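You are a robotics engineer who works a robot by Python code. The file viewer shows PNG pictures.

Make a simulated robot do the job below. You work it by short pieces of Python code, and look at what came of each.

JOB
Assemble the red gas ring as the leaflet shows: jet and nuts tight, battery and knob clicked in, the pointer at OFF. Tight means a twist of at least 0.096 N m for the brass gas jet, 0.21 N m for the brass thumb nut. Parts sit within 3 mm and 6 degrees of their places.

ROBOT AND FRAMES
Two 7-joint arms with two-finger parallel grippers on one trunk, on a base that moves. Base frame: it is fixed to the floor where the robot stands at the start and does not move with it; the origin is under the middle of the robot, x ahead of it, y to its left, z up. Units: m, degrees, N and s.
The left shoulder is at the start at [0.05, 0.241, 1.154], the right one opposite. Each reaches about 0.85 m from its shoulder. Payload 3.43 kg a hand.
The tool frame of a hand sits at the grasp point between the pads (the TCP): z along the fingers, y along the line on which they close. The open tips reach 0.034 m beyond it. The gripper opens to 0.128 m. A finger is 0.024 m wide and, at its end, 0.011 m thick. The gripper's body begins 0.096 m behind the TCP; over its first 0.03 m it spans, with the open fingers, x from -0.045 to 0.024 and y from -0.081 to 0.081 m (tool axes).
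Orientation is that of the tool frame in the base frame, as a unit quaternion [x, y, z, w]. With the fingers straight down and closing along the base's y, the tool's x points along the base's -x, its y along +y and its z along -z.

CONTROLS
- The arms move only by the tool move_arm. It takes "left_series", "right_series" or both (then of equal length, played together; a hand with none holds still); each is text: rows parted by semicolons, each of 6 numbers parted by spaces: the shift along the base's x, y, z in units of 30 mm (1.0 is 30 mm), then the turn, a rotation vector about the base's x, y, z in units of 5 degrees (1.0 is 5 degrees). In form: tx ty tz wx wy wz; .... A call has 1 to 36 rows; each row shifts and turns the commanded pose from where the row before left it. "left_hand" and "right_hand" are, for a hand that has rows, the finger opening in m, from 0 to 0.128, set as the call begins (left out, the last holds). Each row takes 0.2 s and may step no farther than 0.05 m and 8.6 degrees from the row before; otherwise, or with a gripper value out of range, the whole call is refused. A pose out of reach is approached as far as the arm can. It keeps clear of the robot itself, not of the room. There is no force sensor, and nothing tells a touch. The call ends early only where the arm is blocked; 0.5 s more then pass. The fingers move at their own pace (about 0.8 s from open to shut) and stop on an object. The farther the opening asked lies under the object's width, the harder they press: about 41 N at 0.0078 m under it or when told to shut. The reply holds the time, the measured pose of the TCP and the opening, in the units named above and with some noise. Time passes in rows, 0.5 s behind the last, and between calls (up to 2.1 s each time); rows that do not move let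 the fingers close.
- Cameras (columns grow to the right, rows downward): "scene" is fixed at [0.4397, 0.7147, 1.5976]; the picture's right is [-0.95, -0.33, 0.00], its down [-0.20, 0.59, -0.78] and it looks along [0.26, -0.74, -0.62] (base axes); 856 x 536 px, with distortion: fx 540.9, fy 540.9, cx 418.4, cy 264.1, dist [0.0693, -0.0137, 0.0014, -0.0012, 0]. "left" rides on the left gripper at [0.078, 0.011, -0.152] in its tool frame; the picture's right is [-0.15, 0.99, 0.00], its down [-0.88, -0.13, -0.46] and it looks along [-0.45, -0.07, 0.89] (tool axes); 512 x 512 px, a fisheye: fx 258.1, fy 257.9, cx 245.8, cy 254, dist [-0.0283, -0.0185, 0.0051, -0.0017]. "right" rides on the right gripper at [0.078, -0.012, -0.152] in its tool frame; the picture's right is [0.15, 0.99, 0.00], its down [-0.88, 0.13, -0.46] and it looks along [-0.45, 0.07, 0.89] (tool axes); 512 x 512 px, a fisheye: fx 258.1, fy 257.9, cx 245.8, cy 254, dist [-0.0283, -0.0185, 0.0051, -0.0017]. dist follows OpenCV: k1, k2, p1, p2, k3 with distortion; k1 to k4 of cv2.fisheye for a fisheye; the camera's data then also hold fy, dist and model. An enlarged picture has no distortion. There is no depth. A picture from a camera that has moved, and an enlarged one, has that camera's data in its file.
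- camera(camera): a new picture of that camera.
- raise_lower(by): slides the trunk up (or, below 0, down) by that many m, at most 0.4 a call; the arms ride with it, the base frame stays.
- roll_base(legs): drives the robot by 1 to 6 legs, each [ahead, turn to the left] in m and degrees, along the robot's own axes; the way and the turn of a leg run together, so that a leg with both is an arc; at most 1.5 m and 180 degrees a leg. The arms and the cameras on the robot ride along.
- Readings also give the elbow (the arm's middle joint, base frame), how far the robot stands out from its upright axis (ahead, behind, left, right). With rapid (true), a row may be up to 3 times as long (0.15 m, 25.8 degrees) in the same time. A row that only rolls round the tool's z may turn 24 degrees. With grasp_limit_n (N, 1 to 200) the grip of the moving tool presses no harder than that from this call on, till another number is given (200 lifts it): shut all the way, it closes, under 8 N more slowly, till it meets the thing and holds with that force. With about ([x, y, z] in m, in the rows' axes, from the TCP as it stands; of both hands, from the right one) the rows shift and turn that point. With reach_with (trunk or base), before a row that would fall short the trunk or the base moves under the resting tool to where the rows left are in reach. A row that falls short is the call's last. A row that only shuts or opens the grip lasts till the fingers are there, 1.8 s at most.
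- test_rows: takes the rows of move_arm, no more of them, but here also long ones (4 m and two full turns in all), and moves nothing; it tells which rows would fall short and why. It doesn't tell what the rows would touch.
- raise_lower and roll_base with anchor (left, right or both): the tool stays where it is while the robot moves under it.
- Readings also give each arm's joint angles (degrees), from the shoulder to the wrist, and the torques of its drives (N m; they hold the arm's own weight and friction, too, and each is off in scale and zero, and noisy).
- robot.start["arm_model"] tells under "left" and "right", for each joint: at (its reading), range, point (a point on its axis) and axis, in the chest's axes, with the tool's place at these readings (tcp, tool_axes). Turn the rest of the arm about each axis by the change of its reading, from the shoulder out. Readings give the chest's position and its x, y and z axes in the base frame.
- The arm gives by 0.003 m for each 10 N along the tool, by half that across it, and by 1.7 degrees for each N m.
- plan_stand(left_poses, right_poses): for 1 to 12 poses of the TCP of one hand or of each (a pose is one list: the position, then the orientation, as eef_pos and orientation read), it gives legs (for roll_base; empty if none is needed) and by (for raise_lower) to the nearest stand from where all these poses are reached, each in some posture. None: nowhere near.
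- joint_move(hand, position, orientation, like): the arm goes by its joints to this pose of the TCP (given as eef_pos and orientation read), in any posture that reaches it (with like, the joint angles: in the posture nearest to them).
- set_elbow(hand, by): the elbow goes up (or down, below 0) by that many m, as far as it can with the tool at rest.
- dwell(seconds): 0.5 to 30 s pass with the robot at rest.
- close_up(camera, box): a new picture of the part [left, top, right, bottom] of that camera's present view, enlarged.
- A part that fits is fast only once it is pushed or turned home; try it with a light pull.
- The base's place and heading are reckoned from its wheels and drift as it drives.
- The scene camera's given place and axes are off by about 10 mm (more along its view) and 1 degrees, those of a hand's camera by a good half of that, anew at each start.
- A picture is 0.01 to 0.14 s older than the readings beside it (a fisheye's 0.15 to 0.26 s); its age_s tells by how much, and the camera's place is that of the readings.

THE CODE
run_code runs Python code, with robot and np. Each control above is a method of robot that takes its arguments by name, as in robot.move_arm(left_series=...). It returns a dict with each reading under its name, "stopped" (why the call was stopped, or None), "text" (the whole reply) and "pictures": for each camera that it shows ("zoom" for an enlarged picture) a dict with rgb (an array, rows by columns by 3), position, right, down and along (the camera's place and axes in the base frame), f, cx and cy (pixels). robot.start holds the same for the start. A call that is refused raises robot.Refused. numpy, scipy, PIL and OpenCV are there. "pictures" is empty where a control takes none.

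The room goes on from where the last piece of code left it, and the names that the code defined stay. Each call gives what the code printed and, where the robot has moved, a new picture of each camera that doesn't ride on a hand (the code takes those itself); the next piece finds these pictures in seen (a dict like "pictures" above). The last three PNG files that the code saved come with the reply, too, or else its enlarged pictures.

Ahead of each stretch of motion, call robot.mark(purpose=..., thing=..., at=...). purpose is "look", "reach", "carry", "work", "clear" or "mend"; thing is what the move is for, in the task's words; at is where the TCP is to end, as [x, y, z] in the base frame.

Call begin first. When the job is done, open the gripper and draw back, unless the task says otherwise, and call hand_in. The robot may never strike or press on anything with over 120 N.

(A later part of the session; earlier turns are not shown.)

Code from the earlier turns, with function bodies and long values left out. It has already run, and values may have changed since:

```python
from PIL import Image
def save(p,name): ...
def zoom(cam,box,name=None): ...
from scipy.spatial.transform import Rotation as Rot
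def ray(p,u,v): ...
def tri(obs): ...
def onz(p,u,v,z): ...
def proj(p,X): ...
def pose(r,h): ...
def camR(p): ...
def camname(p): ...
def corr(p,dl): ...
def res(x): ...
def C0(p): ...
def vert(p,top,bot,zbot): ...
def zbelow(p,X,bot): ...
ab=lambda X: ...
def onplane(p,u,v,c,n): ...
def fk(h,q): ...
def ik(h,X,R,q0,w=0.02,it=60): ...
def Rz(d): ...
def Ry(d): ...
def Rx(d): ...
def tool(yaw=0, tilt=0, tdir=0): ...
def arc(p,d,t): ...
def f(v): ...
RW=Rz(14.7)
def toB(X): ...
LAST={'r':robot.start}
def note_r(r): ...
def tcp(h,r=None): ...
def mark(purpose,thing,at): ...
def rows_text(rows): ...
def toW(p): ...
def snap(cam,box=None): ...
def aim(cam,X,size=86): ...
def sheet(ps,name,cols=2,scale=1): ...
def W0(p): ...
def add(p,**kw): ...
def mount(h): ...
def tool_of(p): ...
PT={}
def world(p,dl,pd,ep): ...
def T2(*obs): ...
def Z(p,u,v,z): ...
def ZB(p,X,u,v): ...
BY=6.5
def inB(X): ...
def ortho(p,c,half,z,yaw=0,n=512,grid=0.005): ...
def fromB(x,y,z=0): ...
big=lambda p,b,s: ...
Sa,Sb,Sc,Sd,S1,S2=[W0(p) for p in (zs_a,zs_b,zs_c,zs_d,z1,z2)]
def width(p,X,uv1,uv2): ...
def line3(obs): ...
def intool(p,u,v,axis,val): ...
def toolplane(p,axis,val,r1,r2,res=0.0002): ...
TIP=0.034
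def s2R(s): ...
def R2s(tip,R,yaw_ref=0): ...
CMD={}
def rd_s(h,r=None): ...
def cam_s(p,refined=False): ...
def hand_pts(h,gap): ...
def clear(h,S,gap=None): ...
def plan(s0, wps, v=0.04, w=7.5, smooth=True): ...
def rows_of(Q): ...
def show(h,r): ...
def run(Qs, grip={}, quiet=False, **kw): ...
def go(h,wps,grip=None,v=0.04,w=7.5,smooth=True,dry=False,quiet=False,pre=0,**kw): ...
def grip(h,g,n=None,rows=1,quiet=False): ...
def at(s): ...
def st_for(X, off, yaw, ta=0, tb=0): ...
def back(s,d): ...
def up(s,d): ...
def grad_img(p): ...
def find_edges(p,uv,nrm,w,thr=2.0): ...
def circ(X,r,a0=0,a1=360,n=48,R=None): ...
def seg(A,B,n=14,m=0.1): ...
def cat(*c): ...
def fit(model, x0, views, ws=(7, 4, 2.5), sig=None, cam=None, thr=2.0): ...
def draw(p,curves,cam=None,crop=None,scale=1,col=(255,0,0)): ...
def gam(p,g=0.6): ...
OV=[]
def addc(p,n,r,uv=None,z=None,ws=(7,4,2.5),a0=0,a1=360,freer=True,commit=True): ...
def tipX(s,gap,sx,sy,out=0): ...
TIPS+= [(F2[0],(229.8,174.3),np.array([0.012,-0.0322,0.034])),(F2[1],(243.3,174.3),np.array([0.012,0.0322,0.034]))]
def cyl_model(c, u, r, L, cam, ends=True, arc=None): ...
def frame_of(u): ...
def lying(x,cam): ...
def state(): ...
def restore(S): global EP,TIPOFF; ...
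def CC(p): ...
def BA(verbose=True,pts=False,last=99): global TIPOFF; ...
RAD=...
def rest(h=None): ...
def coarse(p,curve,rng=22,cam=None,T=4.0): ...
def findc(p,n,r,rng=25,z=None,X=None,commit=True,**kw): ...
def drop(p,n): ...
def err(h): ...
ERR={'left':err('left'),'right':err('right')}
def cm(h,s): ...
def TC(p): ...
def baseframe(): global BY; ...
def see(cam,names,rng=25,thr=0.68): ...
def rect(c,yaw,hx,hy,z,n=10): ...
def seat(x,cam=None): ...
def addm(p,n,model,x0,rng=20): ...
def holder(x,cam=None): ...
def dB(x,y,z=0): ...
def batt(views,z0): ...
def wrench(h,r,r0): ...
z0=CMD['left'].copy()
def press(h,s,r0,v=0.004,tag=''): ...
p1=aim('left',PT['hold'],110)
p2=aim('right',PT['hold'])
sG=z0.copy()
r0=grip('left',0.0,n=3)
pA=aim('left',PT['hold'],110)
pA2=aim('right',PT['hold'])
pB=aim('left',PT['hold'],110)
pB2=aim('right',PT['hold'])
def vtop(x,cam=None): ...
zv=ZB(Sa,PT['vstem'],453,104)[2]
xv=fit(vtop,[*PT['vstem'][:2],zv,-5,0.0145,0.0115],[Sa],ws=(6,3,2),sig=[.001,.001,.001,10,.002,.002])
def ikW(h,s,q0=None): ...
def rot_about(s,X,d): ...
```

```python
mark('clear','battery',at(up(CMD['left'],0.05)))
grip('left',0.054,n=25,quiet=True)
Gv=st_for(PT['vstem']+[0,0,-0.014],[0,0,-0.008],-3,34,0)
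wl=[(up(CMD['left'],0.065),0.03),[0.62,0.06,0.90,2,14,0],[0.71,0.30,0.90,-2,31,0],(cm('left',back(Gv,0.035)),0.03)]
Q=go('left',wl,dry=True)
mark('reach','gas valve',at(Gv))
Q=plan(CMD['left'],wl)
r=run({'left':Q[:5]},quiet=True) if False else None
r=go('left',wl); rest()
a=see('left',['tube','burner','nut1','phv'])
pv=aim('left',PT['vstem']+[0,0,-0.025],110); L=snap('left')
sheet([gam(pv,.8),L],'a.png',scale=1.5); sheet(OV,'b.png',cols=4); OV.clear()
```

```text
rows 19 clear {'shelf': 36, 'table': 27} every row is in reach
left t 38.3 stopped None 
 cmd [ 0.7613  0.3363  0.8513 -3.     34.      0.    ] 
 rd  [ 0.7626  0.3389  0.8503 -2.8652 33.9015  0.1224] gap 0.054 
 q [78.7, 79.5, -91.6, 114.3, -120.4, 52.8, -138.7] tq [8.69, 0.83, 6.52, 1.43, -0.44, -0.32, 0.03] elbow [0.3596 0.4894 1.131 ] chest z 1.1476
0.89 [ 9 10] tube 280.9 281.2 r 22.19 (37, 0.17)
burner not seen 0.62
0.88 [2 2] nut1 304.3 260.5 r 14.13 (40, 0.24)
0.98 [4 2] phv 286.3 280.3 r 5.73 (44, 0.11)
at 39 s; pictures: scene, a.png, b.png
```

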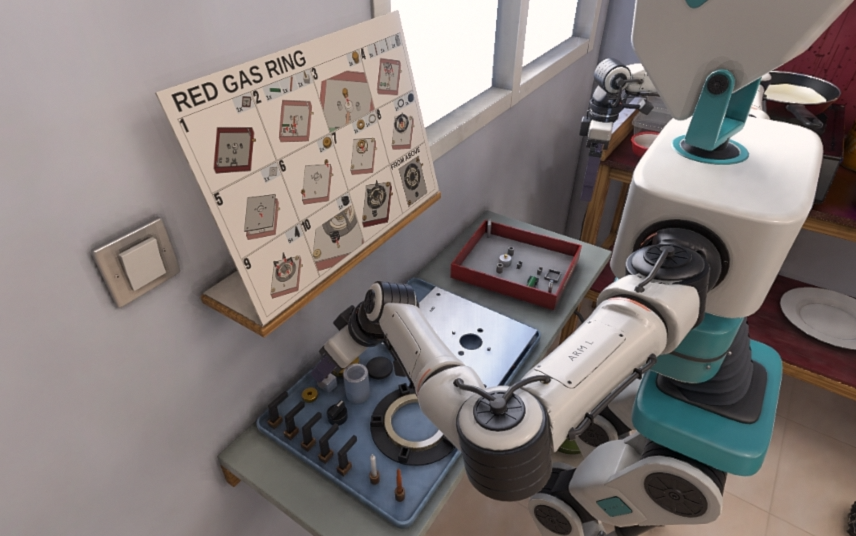

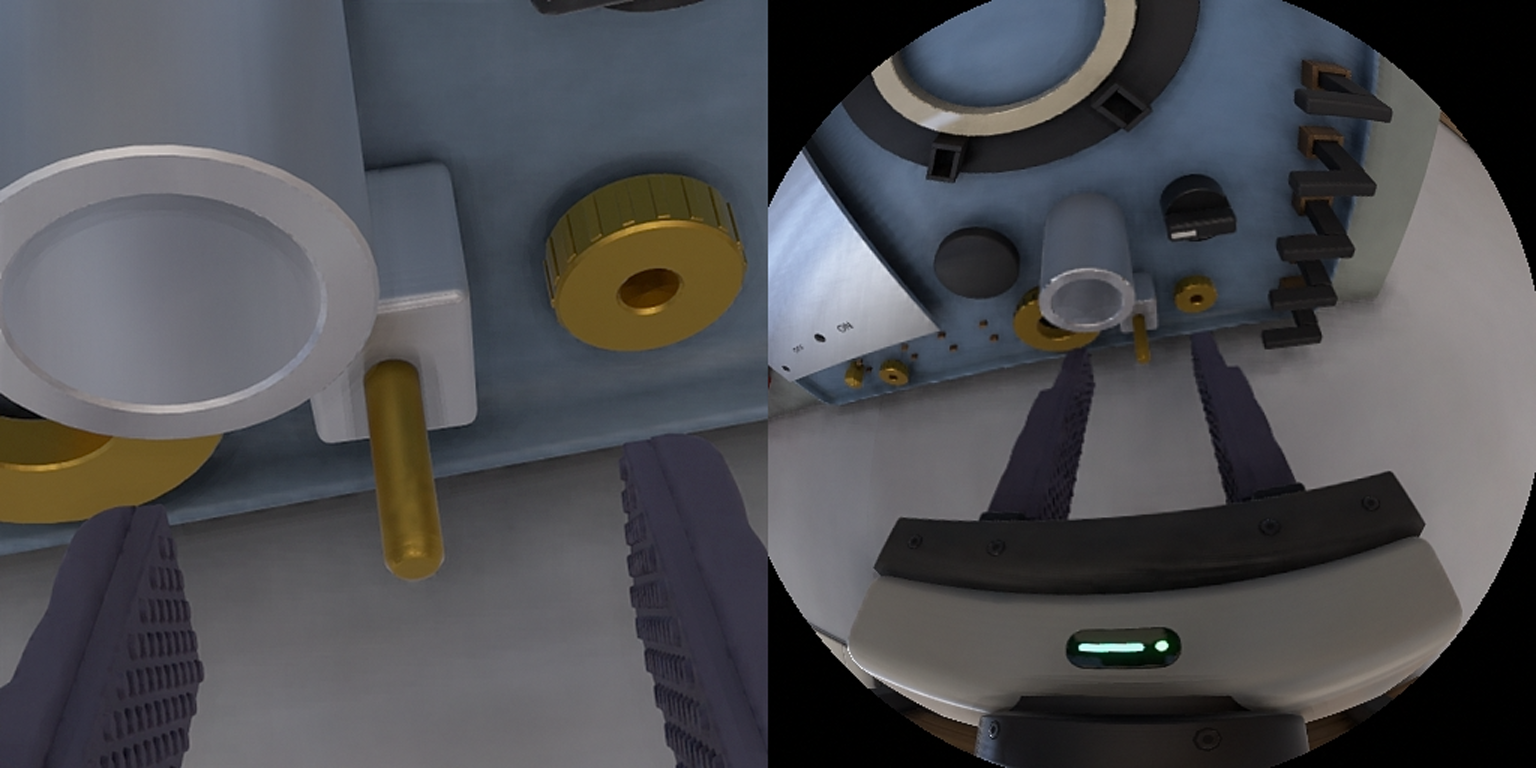

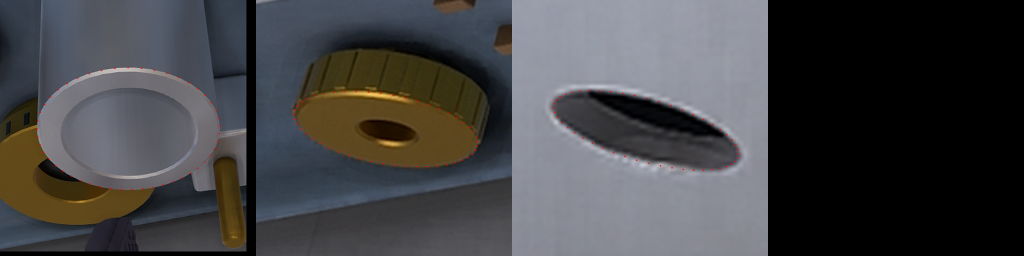

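```python
pv['sig']=1.5
add(pv,vstem=(415/1.5,567/1.5))
PT['nut2']=Z(Sa,356,200,PT['nut1'][2]); RAD['nut2']=.014
addc(Sa,'nut2',.014,(356,200)); addc(pv,'nut2',.014,(648/1.5,287/1.5)); OV.clear()
KEEP={'pr12':aim('left',[0.765,0.43,0.82],100),'pr34':aim('left',[0.69,0.43,0.82],100),'pr5':aim('left',[0.635,0.43,0.82],100),'knob':aim('left',[0.715,0.38,0.80]),'cap':aim('left',[0.717,0.253,0.79]),'ring':aim('left',[0.64,0.31,0.79],170)}
BA(last=1); print(PT['vstem'],PT['nut2'])
xv=fit(vtop,[*PT['vstem'][:2],0.809,-4.5,0.015,0.012],[Sa,pv],ws=(6,3,2),sig=[.001,.001,.002,10,.0002,.0002]); print(xv,fit.info)
ERR['left']=err('left'); print(ERR)
Gv=st_for(np.r_[xv[:2],PT['vstem'][2]-0.014],[0,0,-0.008],-3,34,0)
r=go('left',[cm('left',Gv)],v=0.015,grip=0.03)
r=grip('left',0.0,n=25); rest()
pv2=aim('left',PT['vstem']+[0,0,-0.03],110)
sheet([gam(pv2,.8)],'a.png',cols=1,scale=1.5); sheet([gam(p,.7) for p in KEEP.values()],'b.png',cols=3)
```

```text
nut2 355.5 201.2 r 13.94 (37, 0.13)
nut2 432.5 192.1 r 14.14 (38, 0.22)
cost 115.6 n 491 EP {0: array([ 0.0012,  0.    , -0.002 ]), 2: array([0.0006, 0.0006, 0.0012])} tip [-0.0006  0.0009]
scene [ 0.5929 -0.9728  0.2355] [ 6.5883 -5.0927  3.6812] +- [0.08 0.1  0.08] [2.1 1.8 1.8]
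left [-0.7609 -0.3927 -0.2807] [-1.159  -5.7631 -5.0128] +- [0.11 0.08 0.07] [0.3 0.4 1. ]
right [0.1781 0.3269 0.4295] [3.548 2.82  2.592] +- [0.11 0.08 0.07] [0.3 0.5 0.9]
('left', 27) rot [-0.02  0.02  0.01] true-cam [-1.1  0.5 -0.8] true-rd [-0.1 -0.9 -0.6] true-cmd [ 1.08  1.15 -1.45  0.06 -0.06 -0.02]
[0.7761 0.3375 0.8423] [0.7841 0.3764 0.7973]
[ 0.7774  0.3375  0.8086 -4.5027  0.0154  0.012 ] (48, 0.1)
{'left': array([ 0.0011,  0.0011, -0.0014,  0.0621, -0.0626, -0.0162]), 'right': array([ 0.0004,  0.0004, -0.0002, -0.0674,  0.1395,  0.0321])}
left t 40.3 stopped None 
 cmd [ 0.7808  0.3364  0.8231 -3.     34.      0.    ] 
 rd  [ 0.7804  0.3364  0.8222 -2.8652 33.9878  0.3657] gap 0.0296 
 q [76.9, 75.0, -94.4, 108.8, -123.8, 48.6, -136.8] tq [9.13, 1.74, 6.5, 1.59, -0.43, -0.28, -0.04] elbow [0.3786 0.4805 1.1264] chest z 1.1509
left t 41.6 stopped None 
 cmd [ 0.7808  0.3364  0.8231 -3.     34.      0.    ] 
 rd  [ 0.7815  0.3378  0.8218 -2.7468 34.004   0.2852] gap 0.0067 
 q [76.9, 75.2, -94.4, 108.8, -123.6, 48.4, -137.0] tq [9.48, 1.36, 6.15, 1.69, -0.32, -0.36, -0.05] elbow [0.3795 0.4809 1.1283] chest z 1.1509
at 42 s; pictures: scene, a.png, b.png
```

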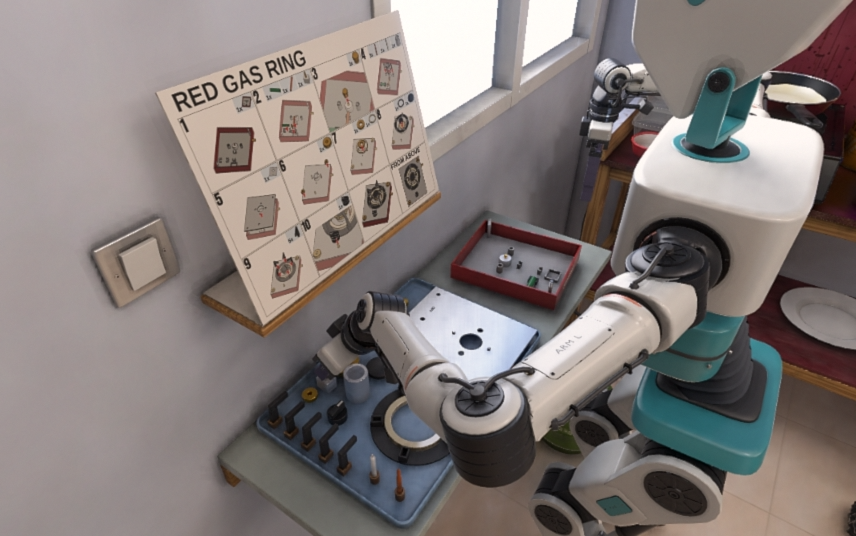

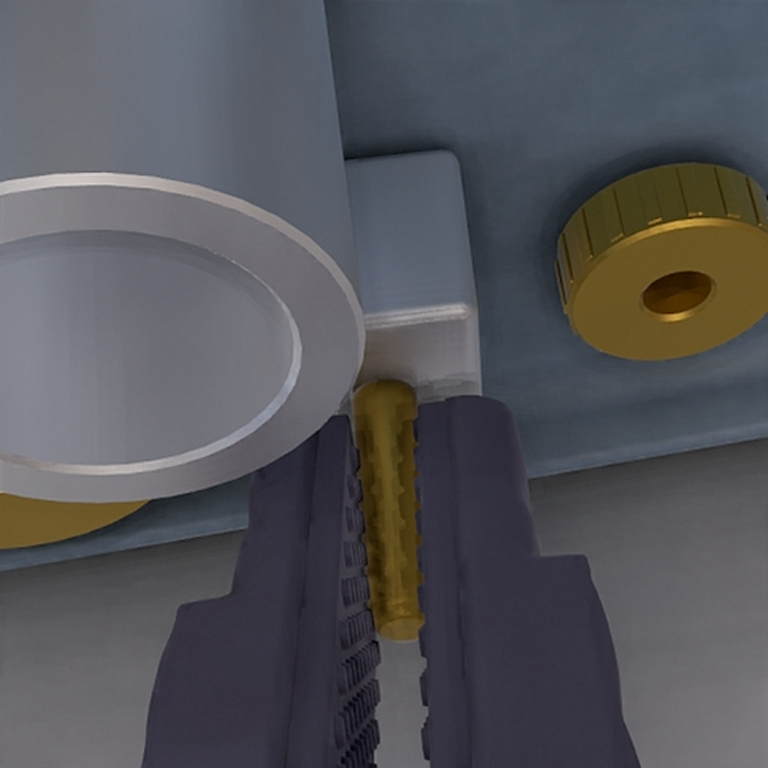

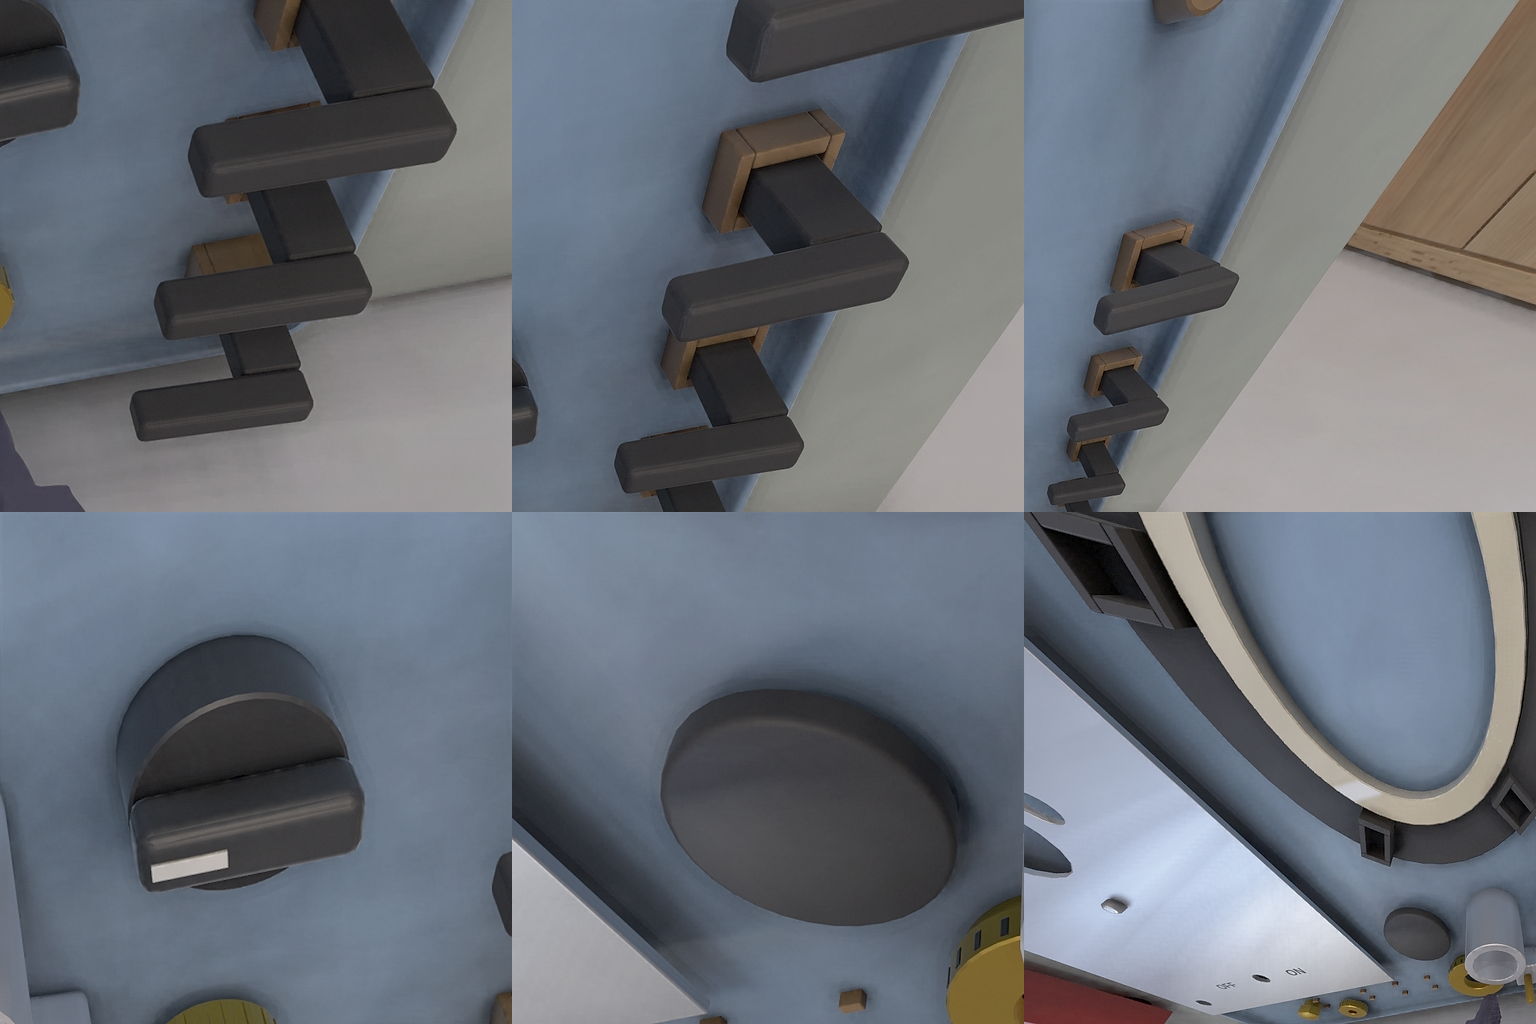

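```python
ZF=PT['bc1'][2]-0.036
G0=CMD['left'].copy(); Vc=np.r_[xv[:2],xv[2]-0.024]     # valve's bottom centre at the pick
Gt=G0+np.r_[ERR['left'][:3],0,0,0]
Pv=rot_about(Gt,Vc,BY-90-xv[3]); Pv[:3]+=np.r_[PT['seat'][:2],ZF]-Vc; print(Pv)
mid=lambda s0,s1,f:np.r_[(s0+(s1-s0)*f)[:4],34*np.cos(np.radians((s0+(s1-s0)*f)[3]+3)),34*np.sin(np.radians((s0+(s1-s0)*f)[3]+3))]
def pos(s,x): s=np.array(s,float); s[:3]=x; return s
wl=[(up(G0,0.022)+[-0.002,0,0,0,0,0],0.015),pos(G0,[0.765,0.26,0.87]),pos(mid(G0,Pv,0.3),[0.69,0.10,0.905]),pos(mid(G0,Pv,0.65),[0.60,-0.07,0.912]),pos(Pv,[Pv[0],Pv[1]+0.005,0.895]),(cm('left',up(Pv,0.014)),0.02)]
Q=go('left',wl,dry=True)
mark('carry','gas valve',at(Pv))
r=go('left',wl); rest()
a=see('left',['stud1','sock1','sock2','stub','stud2']); b=see('right',['stud1','sock2'])
pl=aim('left',PT['seat']+[0,0,0.012],110); pr=aim('right',PT['seat']+[0,0,0.02]); pl['sig']=1.5
sheet([gam(pl,.8),gam(pr,.8)],'a.png',scale=1.5); sheet(OV,'b.png',cols=4); OV.clear()
```

```text
[  0.5502  -0.1993   0.8304 -81.8886   6.5524 -33.3626]
rows 22 clear {'shelf': 24, 'leaf1': 35, 'table': 37} every row is in reach
left t 47.0 stopped None 
 cmd [  0.5491  -0.2004   0.8459 -81.8886   6.5524 -33.3626] 
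 rd  [  0.5509  -0.2009   0.8461 -81.7443   6.9018 -33.5777] gap 0.0067 
 q [80.5, 12.7, -98.6, 119.7, -122.3, 56.2, -148.2] tq [11.68, -1.65, 6.31, 1.99, -0.27, -0.53, -0.08] elbow [0.5885 0.2401 1.0973] chest z 1.151
0.68 [-5 12] stud1 274.1 298.9 r 2.99 (48, 0.07)
1.0 [-5  6] sock1 195.2 307.3 r 4.39 (44, 0.06)
1.0 [-4  6] sock2 213.8 285.6 r 4.33 (37, 0.1)
0.79 [-3  6] stub 210.4 292.7 r 2.99 (47, 0.06)
stud2 not seen 0.62
stud1 not seen 0.63
1.0 [-1  0] sock2 220.3 229.7 r 4.37 (40, 0.06)
at 47 s; pictures: scene, a.png, b.png
```

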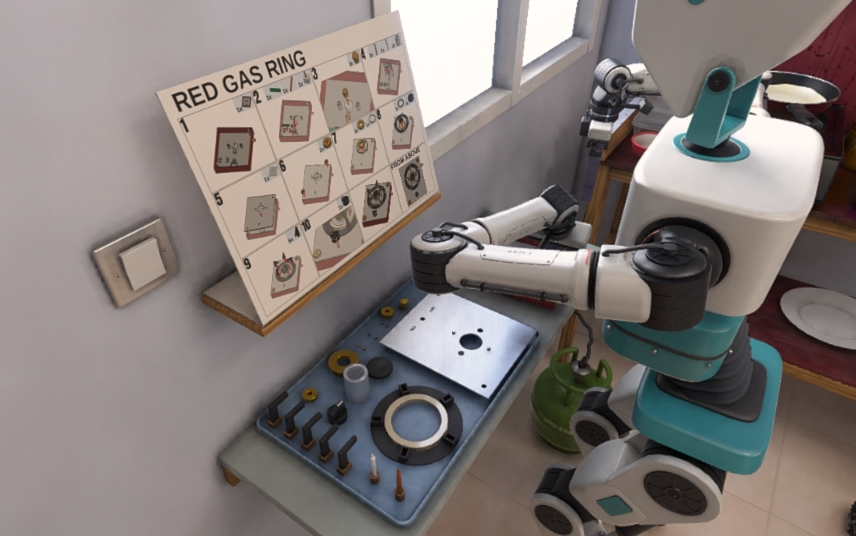

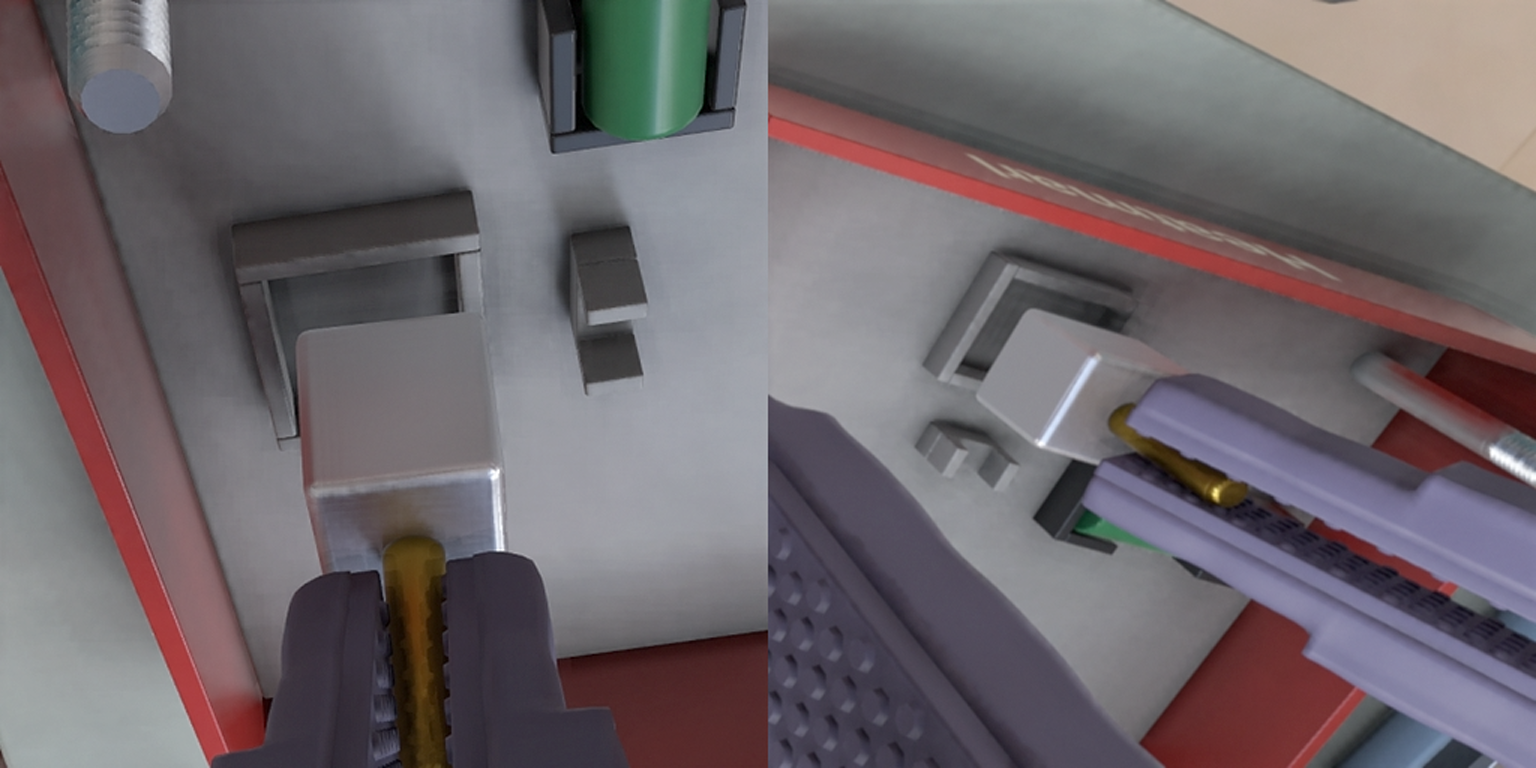

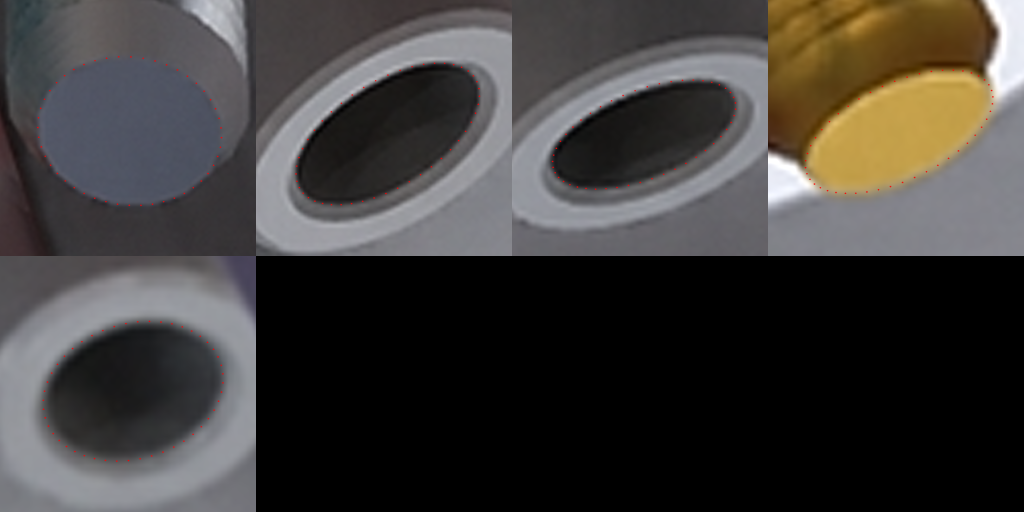

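```python
addm(pl,'seat',seat,np.r_[PT['seat'],BY],8); addm(pr,'seat',seat,np.r_[PT['seat'],BY],4)
BA(last=2); baseframe()
def boxsil(c,R,h,cam,rho=0.001,n=10,sel=None):
    o=R.T@(cam['position']-c); hi=np.array(h)-rho; out=[]
    for k in range(3):
        i,j=[m for m in range(3) if m!=k]
        for si in(-1,1):
            for sj in(-1,1):
                key=(k,si,sj)
                if sel is not None:
                    if key not in sel: continue
                elif (si*o[i]>h[i])==(sj*o[j]>h[j]): continue
                A=np.zeros(3);A[i]=si*hi[i];A[j]=sj*hi[j]; v=A-o; nn=np.zeros(3); nn[i],nn[j]=v[j],-v[i]; nn/=np.linalg.norm(nn)
                if nn[i]*si+nn[j]*sj<0: nn=-nn
                A=A+rho*nn; B=A.copy();A[k]=-hi[k];B[k]=hi[k]; out.append(seg(c+R@A,c+R@B,n))
    return cat(*out)
def sil_keys(c,R,h,cam):
    o=R.T@(cam['position']-c); return {(k,si,sj) for k in range(3) for si in(-1,1) for sj in(-1,1) if (si*o[[m for m in range(3) if m!=k][0]]>h[[m for m in range(3) if m!=k][0]])!=(sj*o[[m for m in range(3) if m!=k][1]]>h[[m for m in range(3) if m!=k][1]])}
def RR(x): return Rot.from_rotvec(np.radians([x[4],x[5],0])).as_matrix()@Rz(x[3])
def valve(x,cam):
    R=RR(x); return cat(boxsil(x[:3]+R@[0,0,.012],R,(.012,.015,.012),cam,0.0015),cyl_model(x[:3]+R@[0,0,.032],R[:,2],.004,.012,cam))
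x0=np.r_[PT['seat'][:2]+[0.001,0],ZF+0.014,BY,0,0]
xw=fit(valve,x0,[pl,pr],ws=(14,7,3,2),sig=[.005,.005,.005,5,3,3]); print(inB(xw[:3]),xw[3:]-[BY,0,0],fit.info,'seat',inB(PT['seat']))
sheet([draw(gam(p,.8),cat(valve(xw,CC(p)),seat(np.r_[PT['seat'],BY])),crop=c) for p,c in((pl,300),(pr,260))],'c.png',scale=1.5); OV.clear()
```

```text
seat 0.52 [-3  5] [ 0.5486 -0.1962  0.8008  6.6611] (39, 0.14)
seat 0.57 [-1  0] [ 0.5494 -0.1951  0.8008  6.5988] (42, 0.08)
cost 117.1 n 523 EP {0: array([ 0.001 , -0.0001, -0.002 ]), 2: array([0.0005, 0.0005, 0.0012])} tip [-0.0005  0.0011]
scene [ 0.5991 -0.9781  0.2206] [ 7.0743 -5.2567  3.1943] +- [0.08 0.09 0.07] [2.  1.7 1.7]
left [-0.7527 -0.3839 -0.2961] [-1.1931 -5.7112 -5.6113] +- [0.09 0.07 0.06] [0.3 0.4 0.7]
right [0.1839 0.3365 0.4123] [3.5289 2.8817 2.0504] +- [0.11 0.08 0.07] [0.3 0.4 0.7]
('left', 32) rot [ 0.01 -0.    0.01] true-cam [ 0.3  0.1 -0.5] true-rd [ 0.4  0.4 -0.2] true-cmd [ 2.29 -0.12  0.1   0.08  0.27 -0.16]
('right', 32) rot [0.   0.   0.01] true-cam [-0.9 -0.2  0.2] true-rd [0.2 0.2 0. ] true-cmd [ 0.91 -1.2   0.5   0.15  0.16  0.1 ]
BY 6.608958122176261 {'stub': array([  0. ,   0. , 817.4]), 'sock1': array([  0.2,  37.9, 812.9]), 'sock2': array([  0.1, -37.9, 812.9]), 'stud1': array([-133.1,   85. ,  849.2]), 'stud2': array([ 77.2, -84.9, 849.1]), 'bc1': array([-152.8,  104.1,  829.9]), 'bc4': array([  95.8, -104.2,  829.9])}
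[-115.2   -0.3  809.4] [-0.776  -0.9678 -2.8464] (105, 0.32) seat [-118.    -0.   801.3]
at 47 s; pictures: c.png
```

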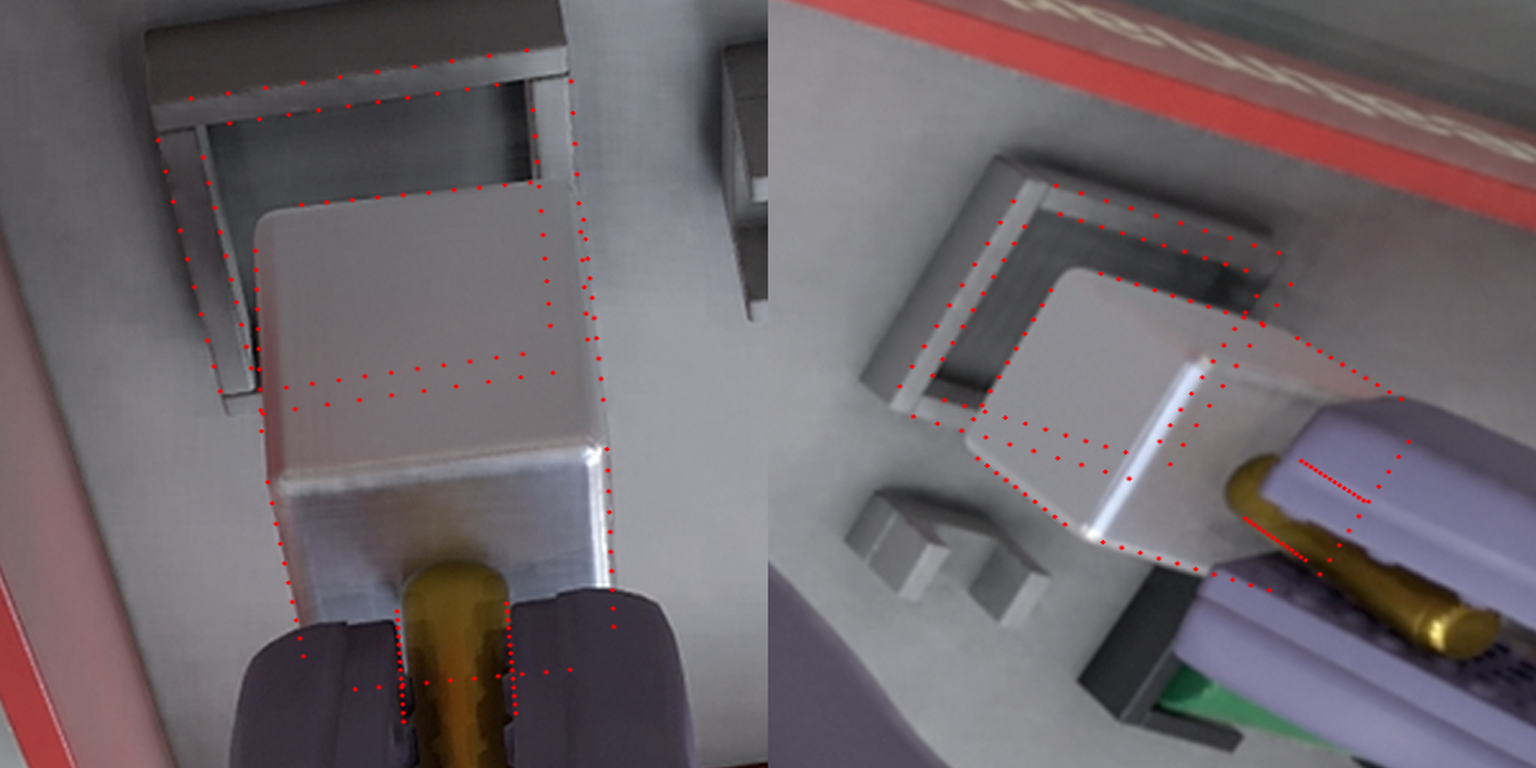

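```python
def valve2(x,cam):
    R=RR(x); o=[boxsil(x[:3]+R@[0,0,.012],R,(.012,.015,.012),cam,0.0015)]
    if cam['cam']=='left': o.append(cyl_model(x[:3]+R@[0,0,.027],R[:,2],.004,.006,cam))
    return cat(*o)
for sg in(0.2,3):
    xw=fit(valve2,x0+[0.001,0,0.001,0,0,0],[pl,pr],ws=(10,5,3,2),sig=[.005,.005,.005,5,sg,sg]); print(inB(xw[:3]),xw[3:]-[BY,0,0],fit.info)
    if sg<1: xw0=xw
cs=cam_s(pl,True); print(inB(cs[:3]),cs)
top=lambda x:circ(x[:3]+RR(x)@[0,0,.057],.003,R=RR(x))
sheet([draw(gam(p,.8),cat(valve2(x,CC(p)),top(x)),crop=c) for x in(xw0,xw) for p,c in((pl,330),(pr,260))],'a.png')
```

```text
[-115.3   -0.1  809.4] [-0.6449 -0.0017 -2.2274] (100, 0.24)
[-115.3   -0.1  809.4] [-0.6348 -0.1315 -2.1567] (104, 0.21)
[-116.2   -5.8  846. ] [  0.5514  -0.2006   0.846  -81.8049   6.8231 -33.5209]
at 47 s; pictures: a.png
```

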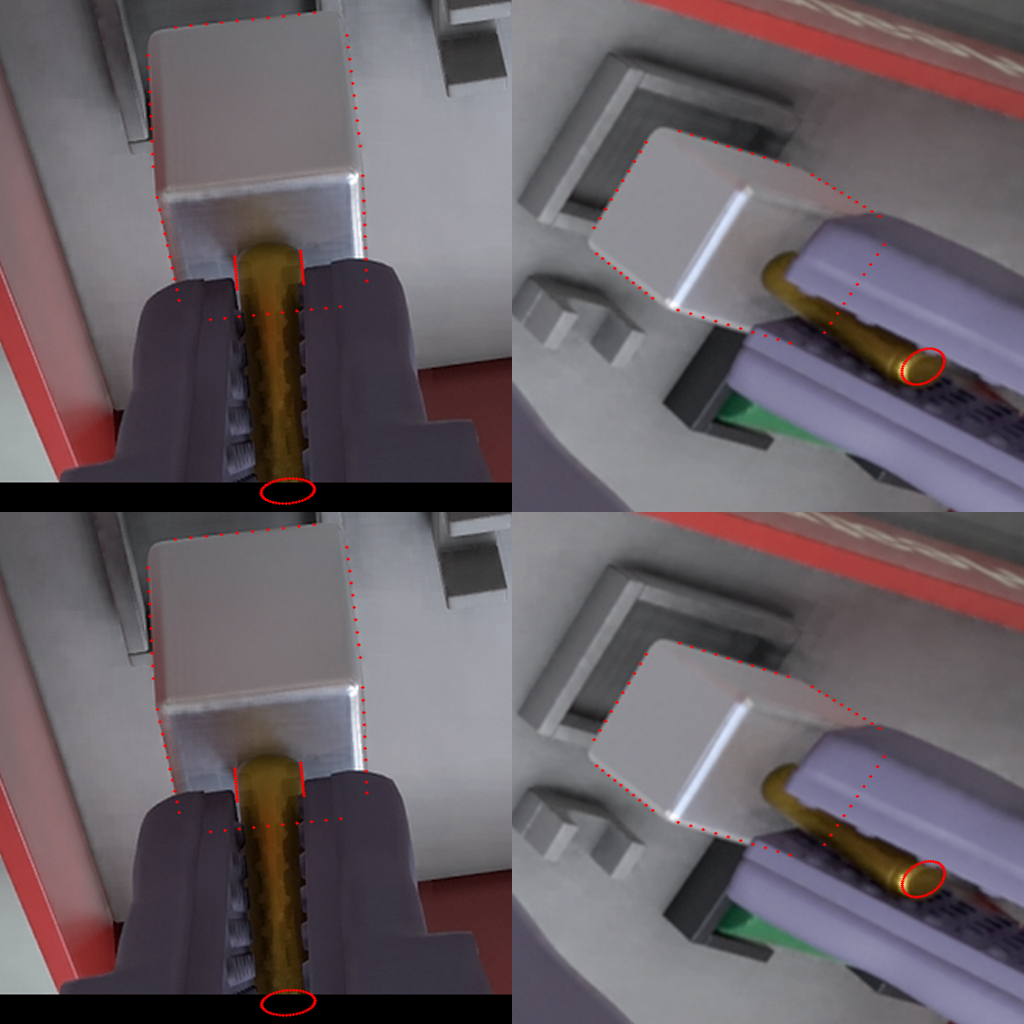

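```python
def shift_to(h,cs,Xn,Xg,dR=np.eye(3)):
    # new command that takes the held point Xn to Xg and turns the held thing by dR
    tip=np.array(Xg)+dR@(cs[:3]-np.array(Xn))
    return R2s(CMD[h][:3]+tip-cs[:3],dR@s2R(CMD[h]),CMD[h][3])
sA=shift_to('left',cs,xw[:3],np.r_[PT['seat'][:2],PT['seat'][2]+0.002],Rz(BY)@RR(xw).T); print(sA-CMD['left'])
r0=go('left',[sA],v=0.004,w=1.5,quiet=True)
press('left',up(sA,-0.007),r0,v=0.003)
press('left',up(sA,-0.0115),r0,v=0.003)
pl=aim('left',PT['seat']+[0,0,0.012],110); pr=aim('right',PT['seat']+[0,0,0.02])
sheet([gam(pl,.8),gam(pr,.8)],'b.png',scale=1.5)
```

```text
[-0.0012 -0.0003 -0.0062  1.2732 -1.5436  0.2263]
 cmd z 0.8327 rd-cmd [-0.2  0.4 -0.2 -0.1  0.1 -0.1] F [0.2 0.2 0.3] gap 0.0067 t7 -0.01 None
 cmd z 0.8282 rd-cmd [ 1.5 -1.   1.8 -0.2  0.1 -0.3] F [ 0.6 -2.  -6.1] gap 0.0067 t7 0.04 None
at 50 s; pictures: scene, b.png
```

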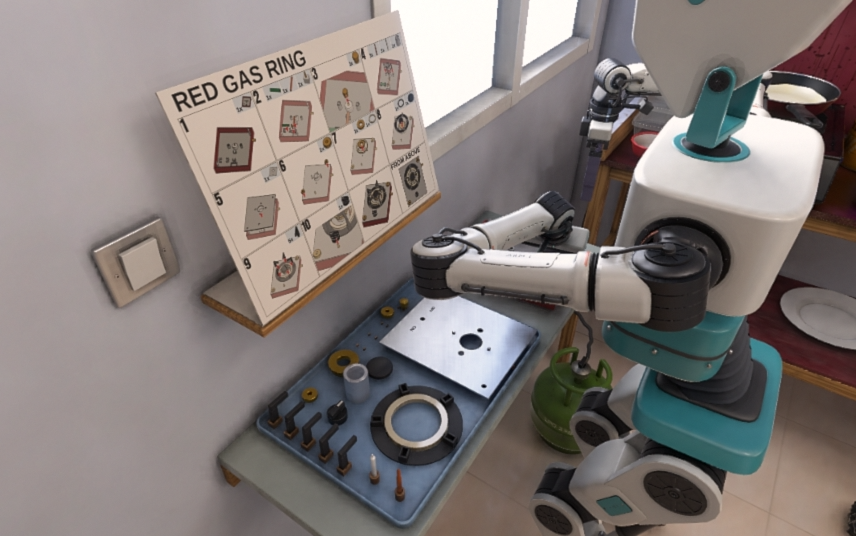

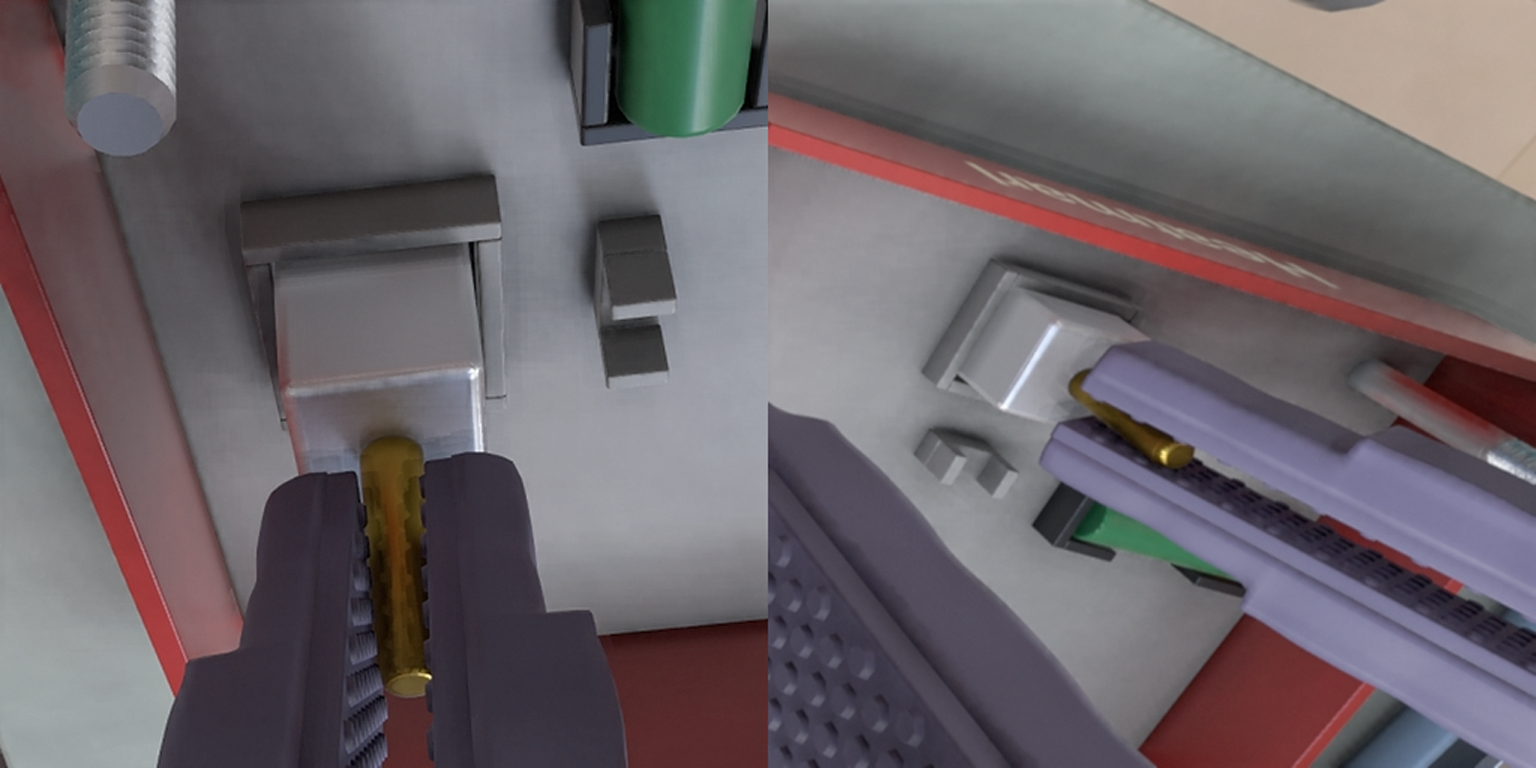

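```python
mark('clear','gas valve',at(back(CMD['left'],0.05)))
go('left',[up(CMD['left'],0.0015)],smooth=False,quiet=True)
grip('left',0.024,quiet=True)
pc=(PT['pin1']+PT['pin2'])/2; dp=PT['pin2']-PT['pin1']; PY=np.degrees(np.arctan2(dp[1],dp[0])); ZP=np.mean([PT[n][2] for n in('pc1','pc2','plc3')]); print(pc,PY,ZP,np.linalg.norm(dp))
Gp=np.r_[pc[:2],ZP+0.0008,90+PY,0,0]
s0=CMD['left'].copy()
go('left',[back(s0,0.02)+[0,0,0.02,0,0,0]],v=0.02,quiet=True)
wl=[[0.57,-0.08,0.92,-30,4,-14],[0.595,0.06,0.89,55,0,-2],cm('left',up(Gp,0.035))]
Q=go('left',wl,dry=True,w=8.2,grip=0.106)
mark('reach','top plate',at(Gp))
r=go('left',wl,w=8.2,grip=0.106); rest()
a=see('left',['pcen','ph1','ph2','ph3','phv','burner','tube','nut1'])
sheet(OV,'b.png',cols=4); OV.clear()
L=snap('left'); pp=[aim('left',PT[n]) for n in('pin1','pin2')]; sv=aim('scene',[0.58,-0.17,0.81],90)
sheet([L]+pp,'a.png',cols=3); sheet([sv],'c.png',cols=1)
```

```text
[0.5986 0.1026 0.8099] -0.20992659536769862 0.8040409321736744 0.08113741303548144
rows 24 clear {} every row is in reach
left t 57.3 stopped None 
 cmd [ 0.5975  0.1014  0.8413 89.7901  0.      0.    ] 
 rd  [ 0.5988  0.1025  0.8401 89.7463 -0.0702 -0.0906] gap 0.106 
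 q [89.3, 44.4, -97.2, 123.9, -94.6, 83.9, -11.6] tq [10.93, -0.37, 5.28, 1.21, -0.1, 0.0, -0.04] elbow [0.5217 0.392  1.1456] chest z 1.1493
0.99 [0 0] pcen 253.6 266.5 r 23.29 (30, 0.24)
1.0 [ 0 -4] ph1 255.5 269.4 r 6.0 (28, 0.11)
0.91 [-2  1] ph2 254.4 254.9 r 6.31 (42, 0.13)
0.7 [-2  3] ph3 227.8 239.5 r 4.93 (39, 0.19)
0.94 [-1 -3] phv 286.1 262.6 r 5.59 (34, 0.11)
burner not seen 0.26
tube not seen 0.27
0.94 [ 0 -2] nut1 301.0 250.0 r 13.94 (32, 0.12)
at 58 s; pictures: scene, b.png, a.png, c.png
```

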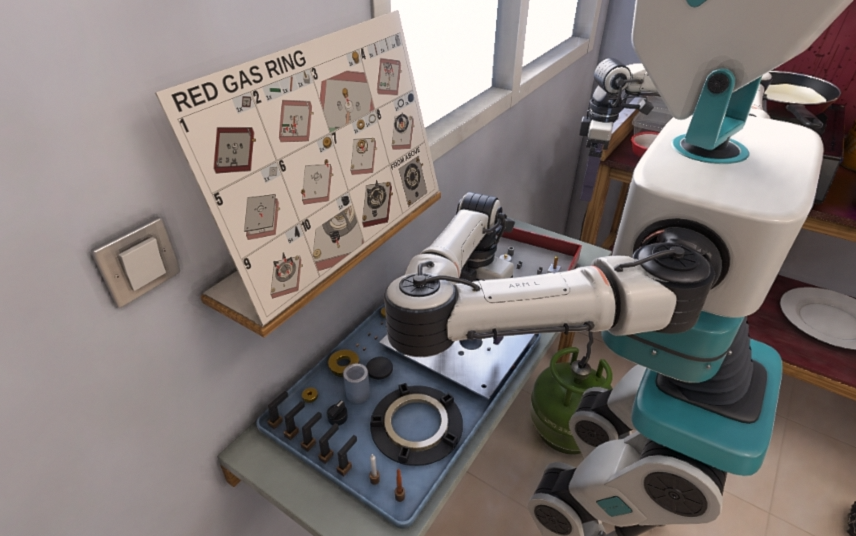

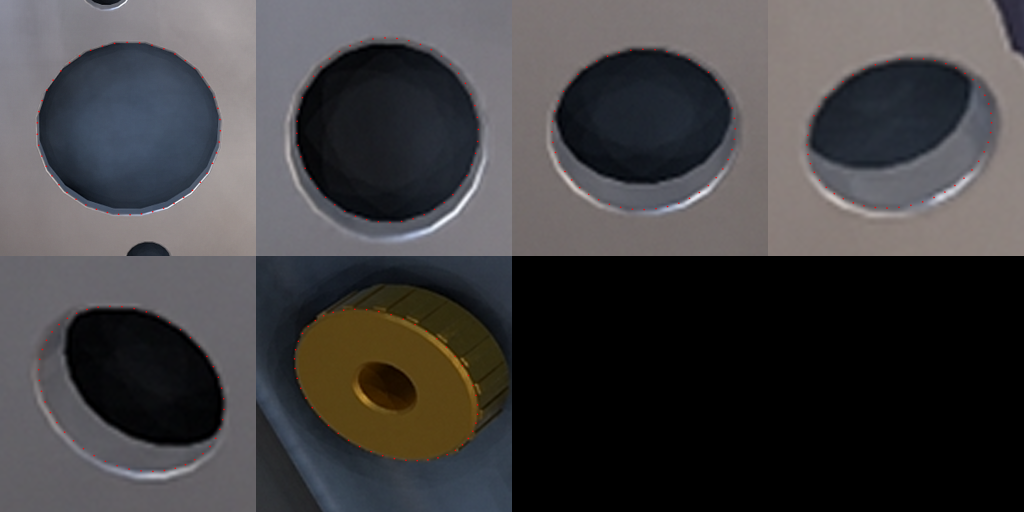

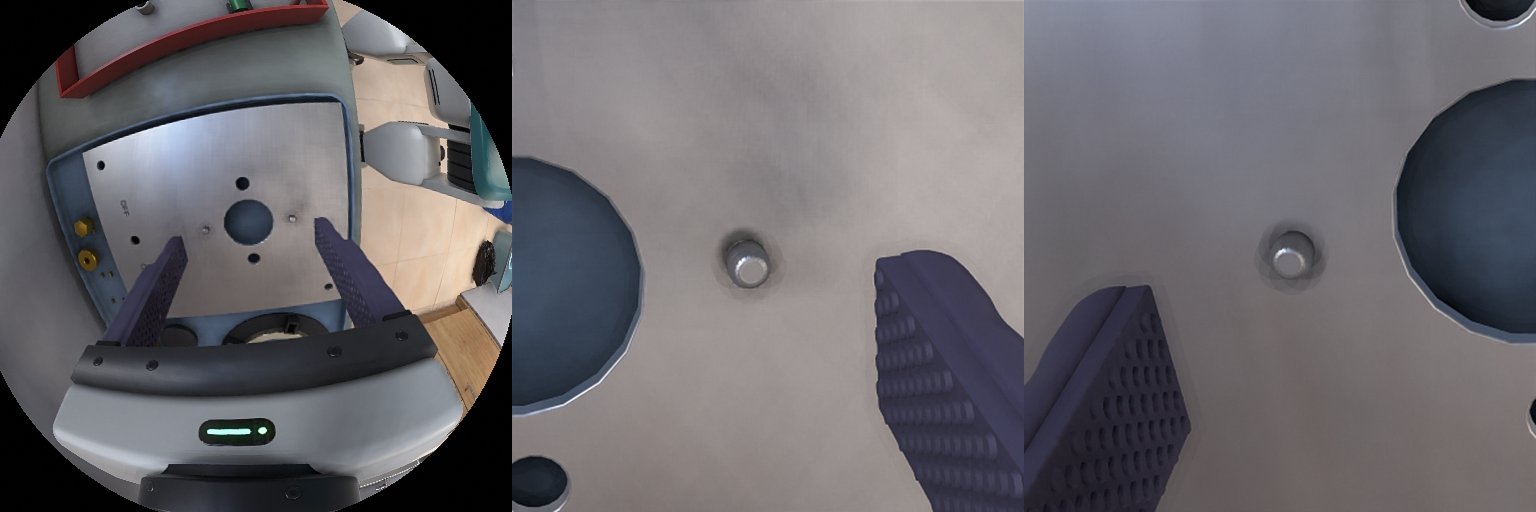

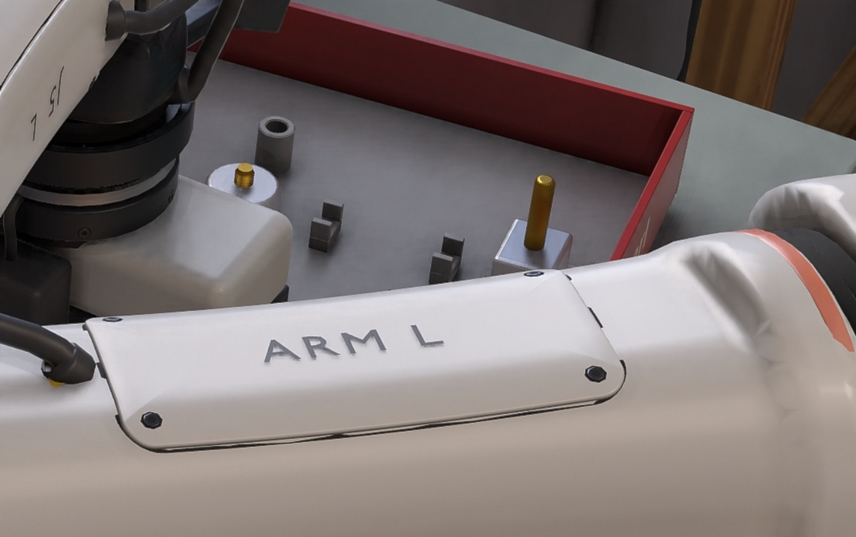

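```python
drop(a['ph1'],'ph1')
for p in pp: p['sig']=1.5
add(pp[0],pin1=(239,268)); add(pp[1],pin2=(267,261))
g=LAST['r']['left_finger_gap']/2
TIPS+=[(pp[0],(364,257),np.array([.012,g,.034])),(pp[1],(126,285),np.array([.012,-g,.034])),(pp[1],(167,426),np.array([-.012,-g,.034]))]
BA(last=1); ERR['left']=err('left'); print(ERR['left'])
pc=(PT['pin1']+PT['pin2'])/2; dp=PT['pin2']-PT['pin1']; PY=np.degrees(np.arctan2(dp[1],dp[0])); ZP=np.mean([PT[n][2] for n in('pc1','pc2','plc3')]); print(pc,PY,ZP,np.linalg.norm(dp))
Gp=np.r_[pc[:2],ZP+0.0008,90+PY,0,0]
r0=LAST['r']
r=go('left',[cm('left',Gp)],v=0.012,grip=0.10); print(wrench('left',r,r0))
rest()
pp=[aim('left',PT[n]) for n in('pin1','pin2')]; sheet(pp,'a.png',scale=1.5)
a=see('left',['pcen','ph2','phv','nut1']); OV.clear(); BA(last=1); print(cam_s(pp[0],True),PT['pcen'])
```

```text
cost 122.5 n 552 EP {0: array([ 0.0012,  0.0002, -0.0025]), 2: array([0.0006, 0.0008, 0.0008])} tip [-0.0005  0.001 ]
scene [ 0.6037 -0.9333  0.2345] [ 6.188  -5.1635  3.6264] +- [0.08 0.09 0.07] [1.8 1.7 1.7]
left [-0.7302 -0.4069 -0.2911] [-1.1336 -5.6039 -5.5126] +- [0.09 0.07 0.05] [0.3 0.3 0.6]
right [0.2109 0.3409 0.4355] [3.5057 2.9263 2.2482] +- [0.1  0.08 0.06] [0.3 0.4 0.6]
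('left', 40) rot [-0.01 -0.02  0.04] true-cam [-0.2 -1.3 -0.4] true-rd [0.  0.6 0.1] true-cmd [ 1.24  1.62 -1.04 -0.17 -0.12  0.09]
[ 0.0012  0.0016 -0.001  -0.1742 -0.122   0.0891]
[0.5987 0.1025 0.8097] -0.24382537959081063 0.8039812707477018 0.08104933293597792
left t 59.2 stopped None 
 cmd [ 0.5975  0.1009  0.8058 89.7562  0.      0.    ] 
 rd  [ 0.599   0.1008  0.8051 89.4251 -0.0904  0.0704] gap 0.0998 
 q [85.2, 43.3, -99.8, 122.3, -99.9, 80.9, -11.5] tq [11.04, 0.18, 5.63, 1.61, -0.18, 0.07, 0.06] elbow [0.5242 0.3877 1.1265] chest z 1.1493
[ 0.3  0.1 -0.7]
0.97 [2 3] pcen 254.7 261.8 r 23.24 (24, 0.18)
0.85 [1 4] ph2 252.5 251.0 r 6.31 (35, 0.16)
0.91 [0 3] phv 285.3 259.2 r 5.62 (37, 0.15)
0.93 [0 3] nut1 310.9 241.8 r 14.08 (36, 0.16)
cost 123.5 n 569 EP {0: array([ 0.0012,  0.0002, -0.0024]), 2: array([0.0006, 0.0007, 0.0009])} tip [-0.0005  0.001 ]
scene [ 0.5991 -0.9436  0.2362] [ 6.3934 -5.2826  3.5688] +- [0.08 0.08 0.07] [1.8 1.7 1.7]
left [-0.732  -0.3956 -0.2882] [-1.1766 -5.6089 -5.5619] +- [0.09 0.07 0.05] [0.3 0.3 0.6]
right [0.2041 0.3493 0.4356] [3.475  2.9056 2.211 ] +- [0.1  0.08 0.06] [0.3 0.4 0.6]
('left', 42) rot [-0.01  0.01 -0.01] true-cam [-0.3 -1.4 -0.9] true-rd [ 0.2  0.2 -0.1] true-cmd [ 1.74  0.11 -0.92 -0.14  0.08 -0.  ]
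[ 0.5992  0.101   0.8049 89.6145  0.0785 -0.0038] [0.5988 0.1027 0.8041]
at 60 s; pictures: scene, a.png
```

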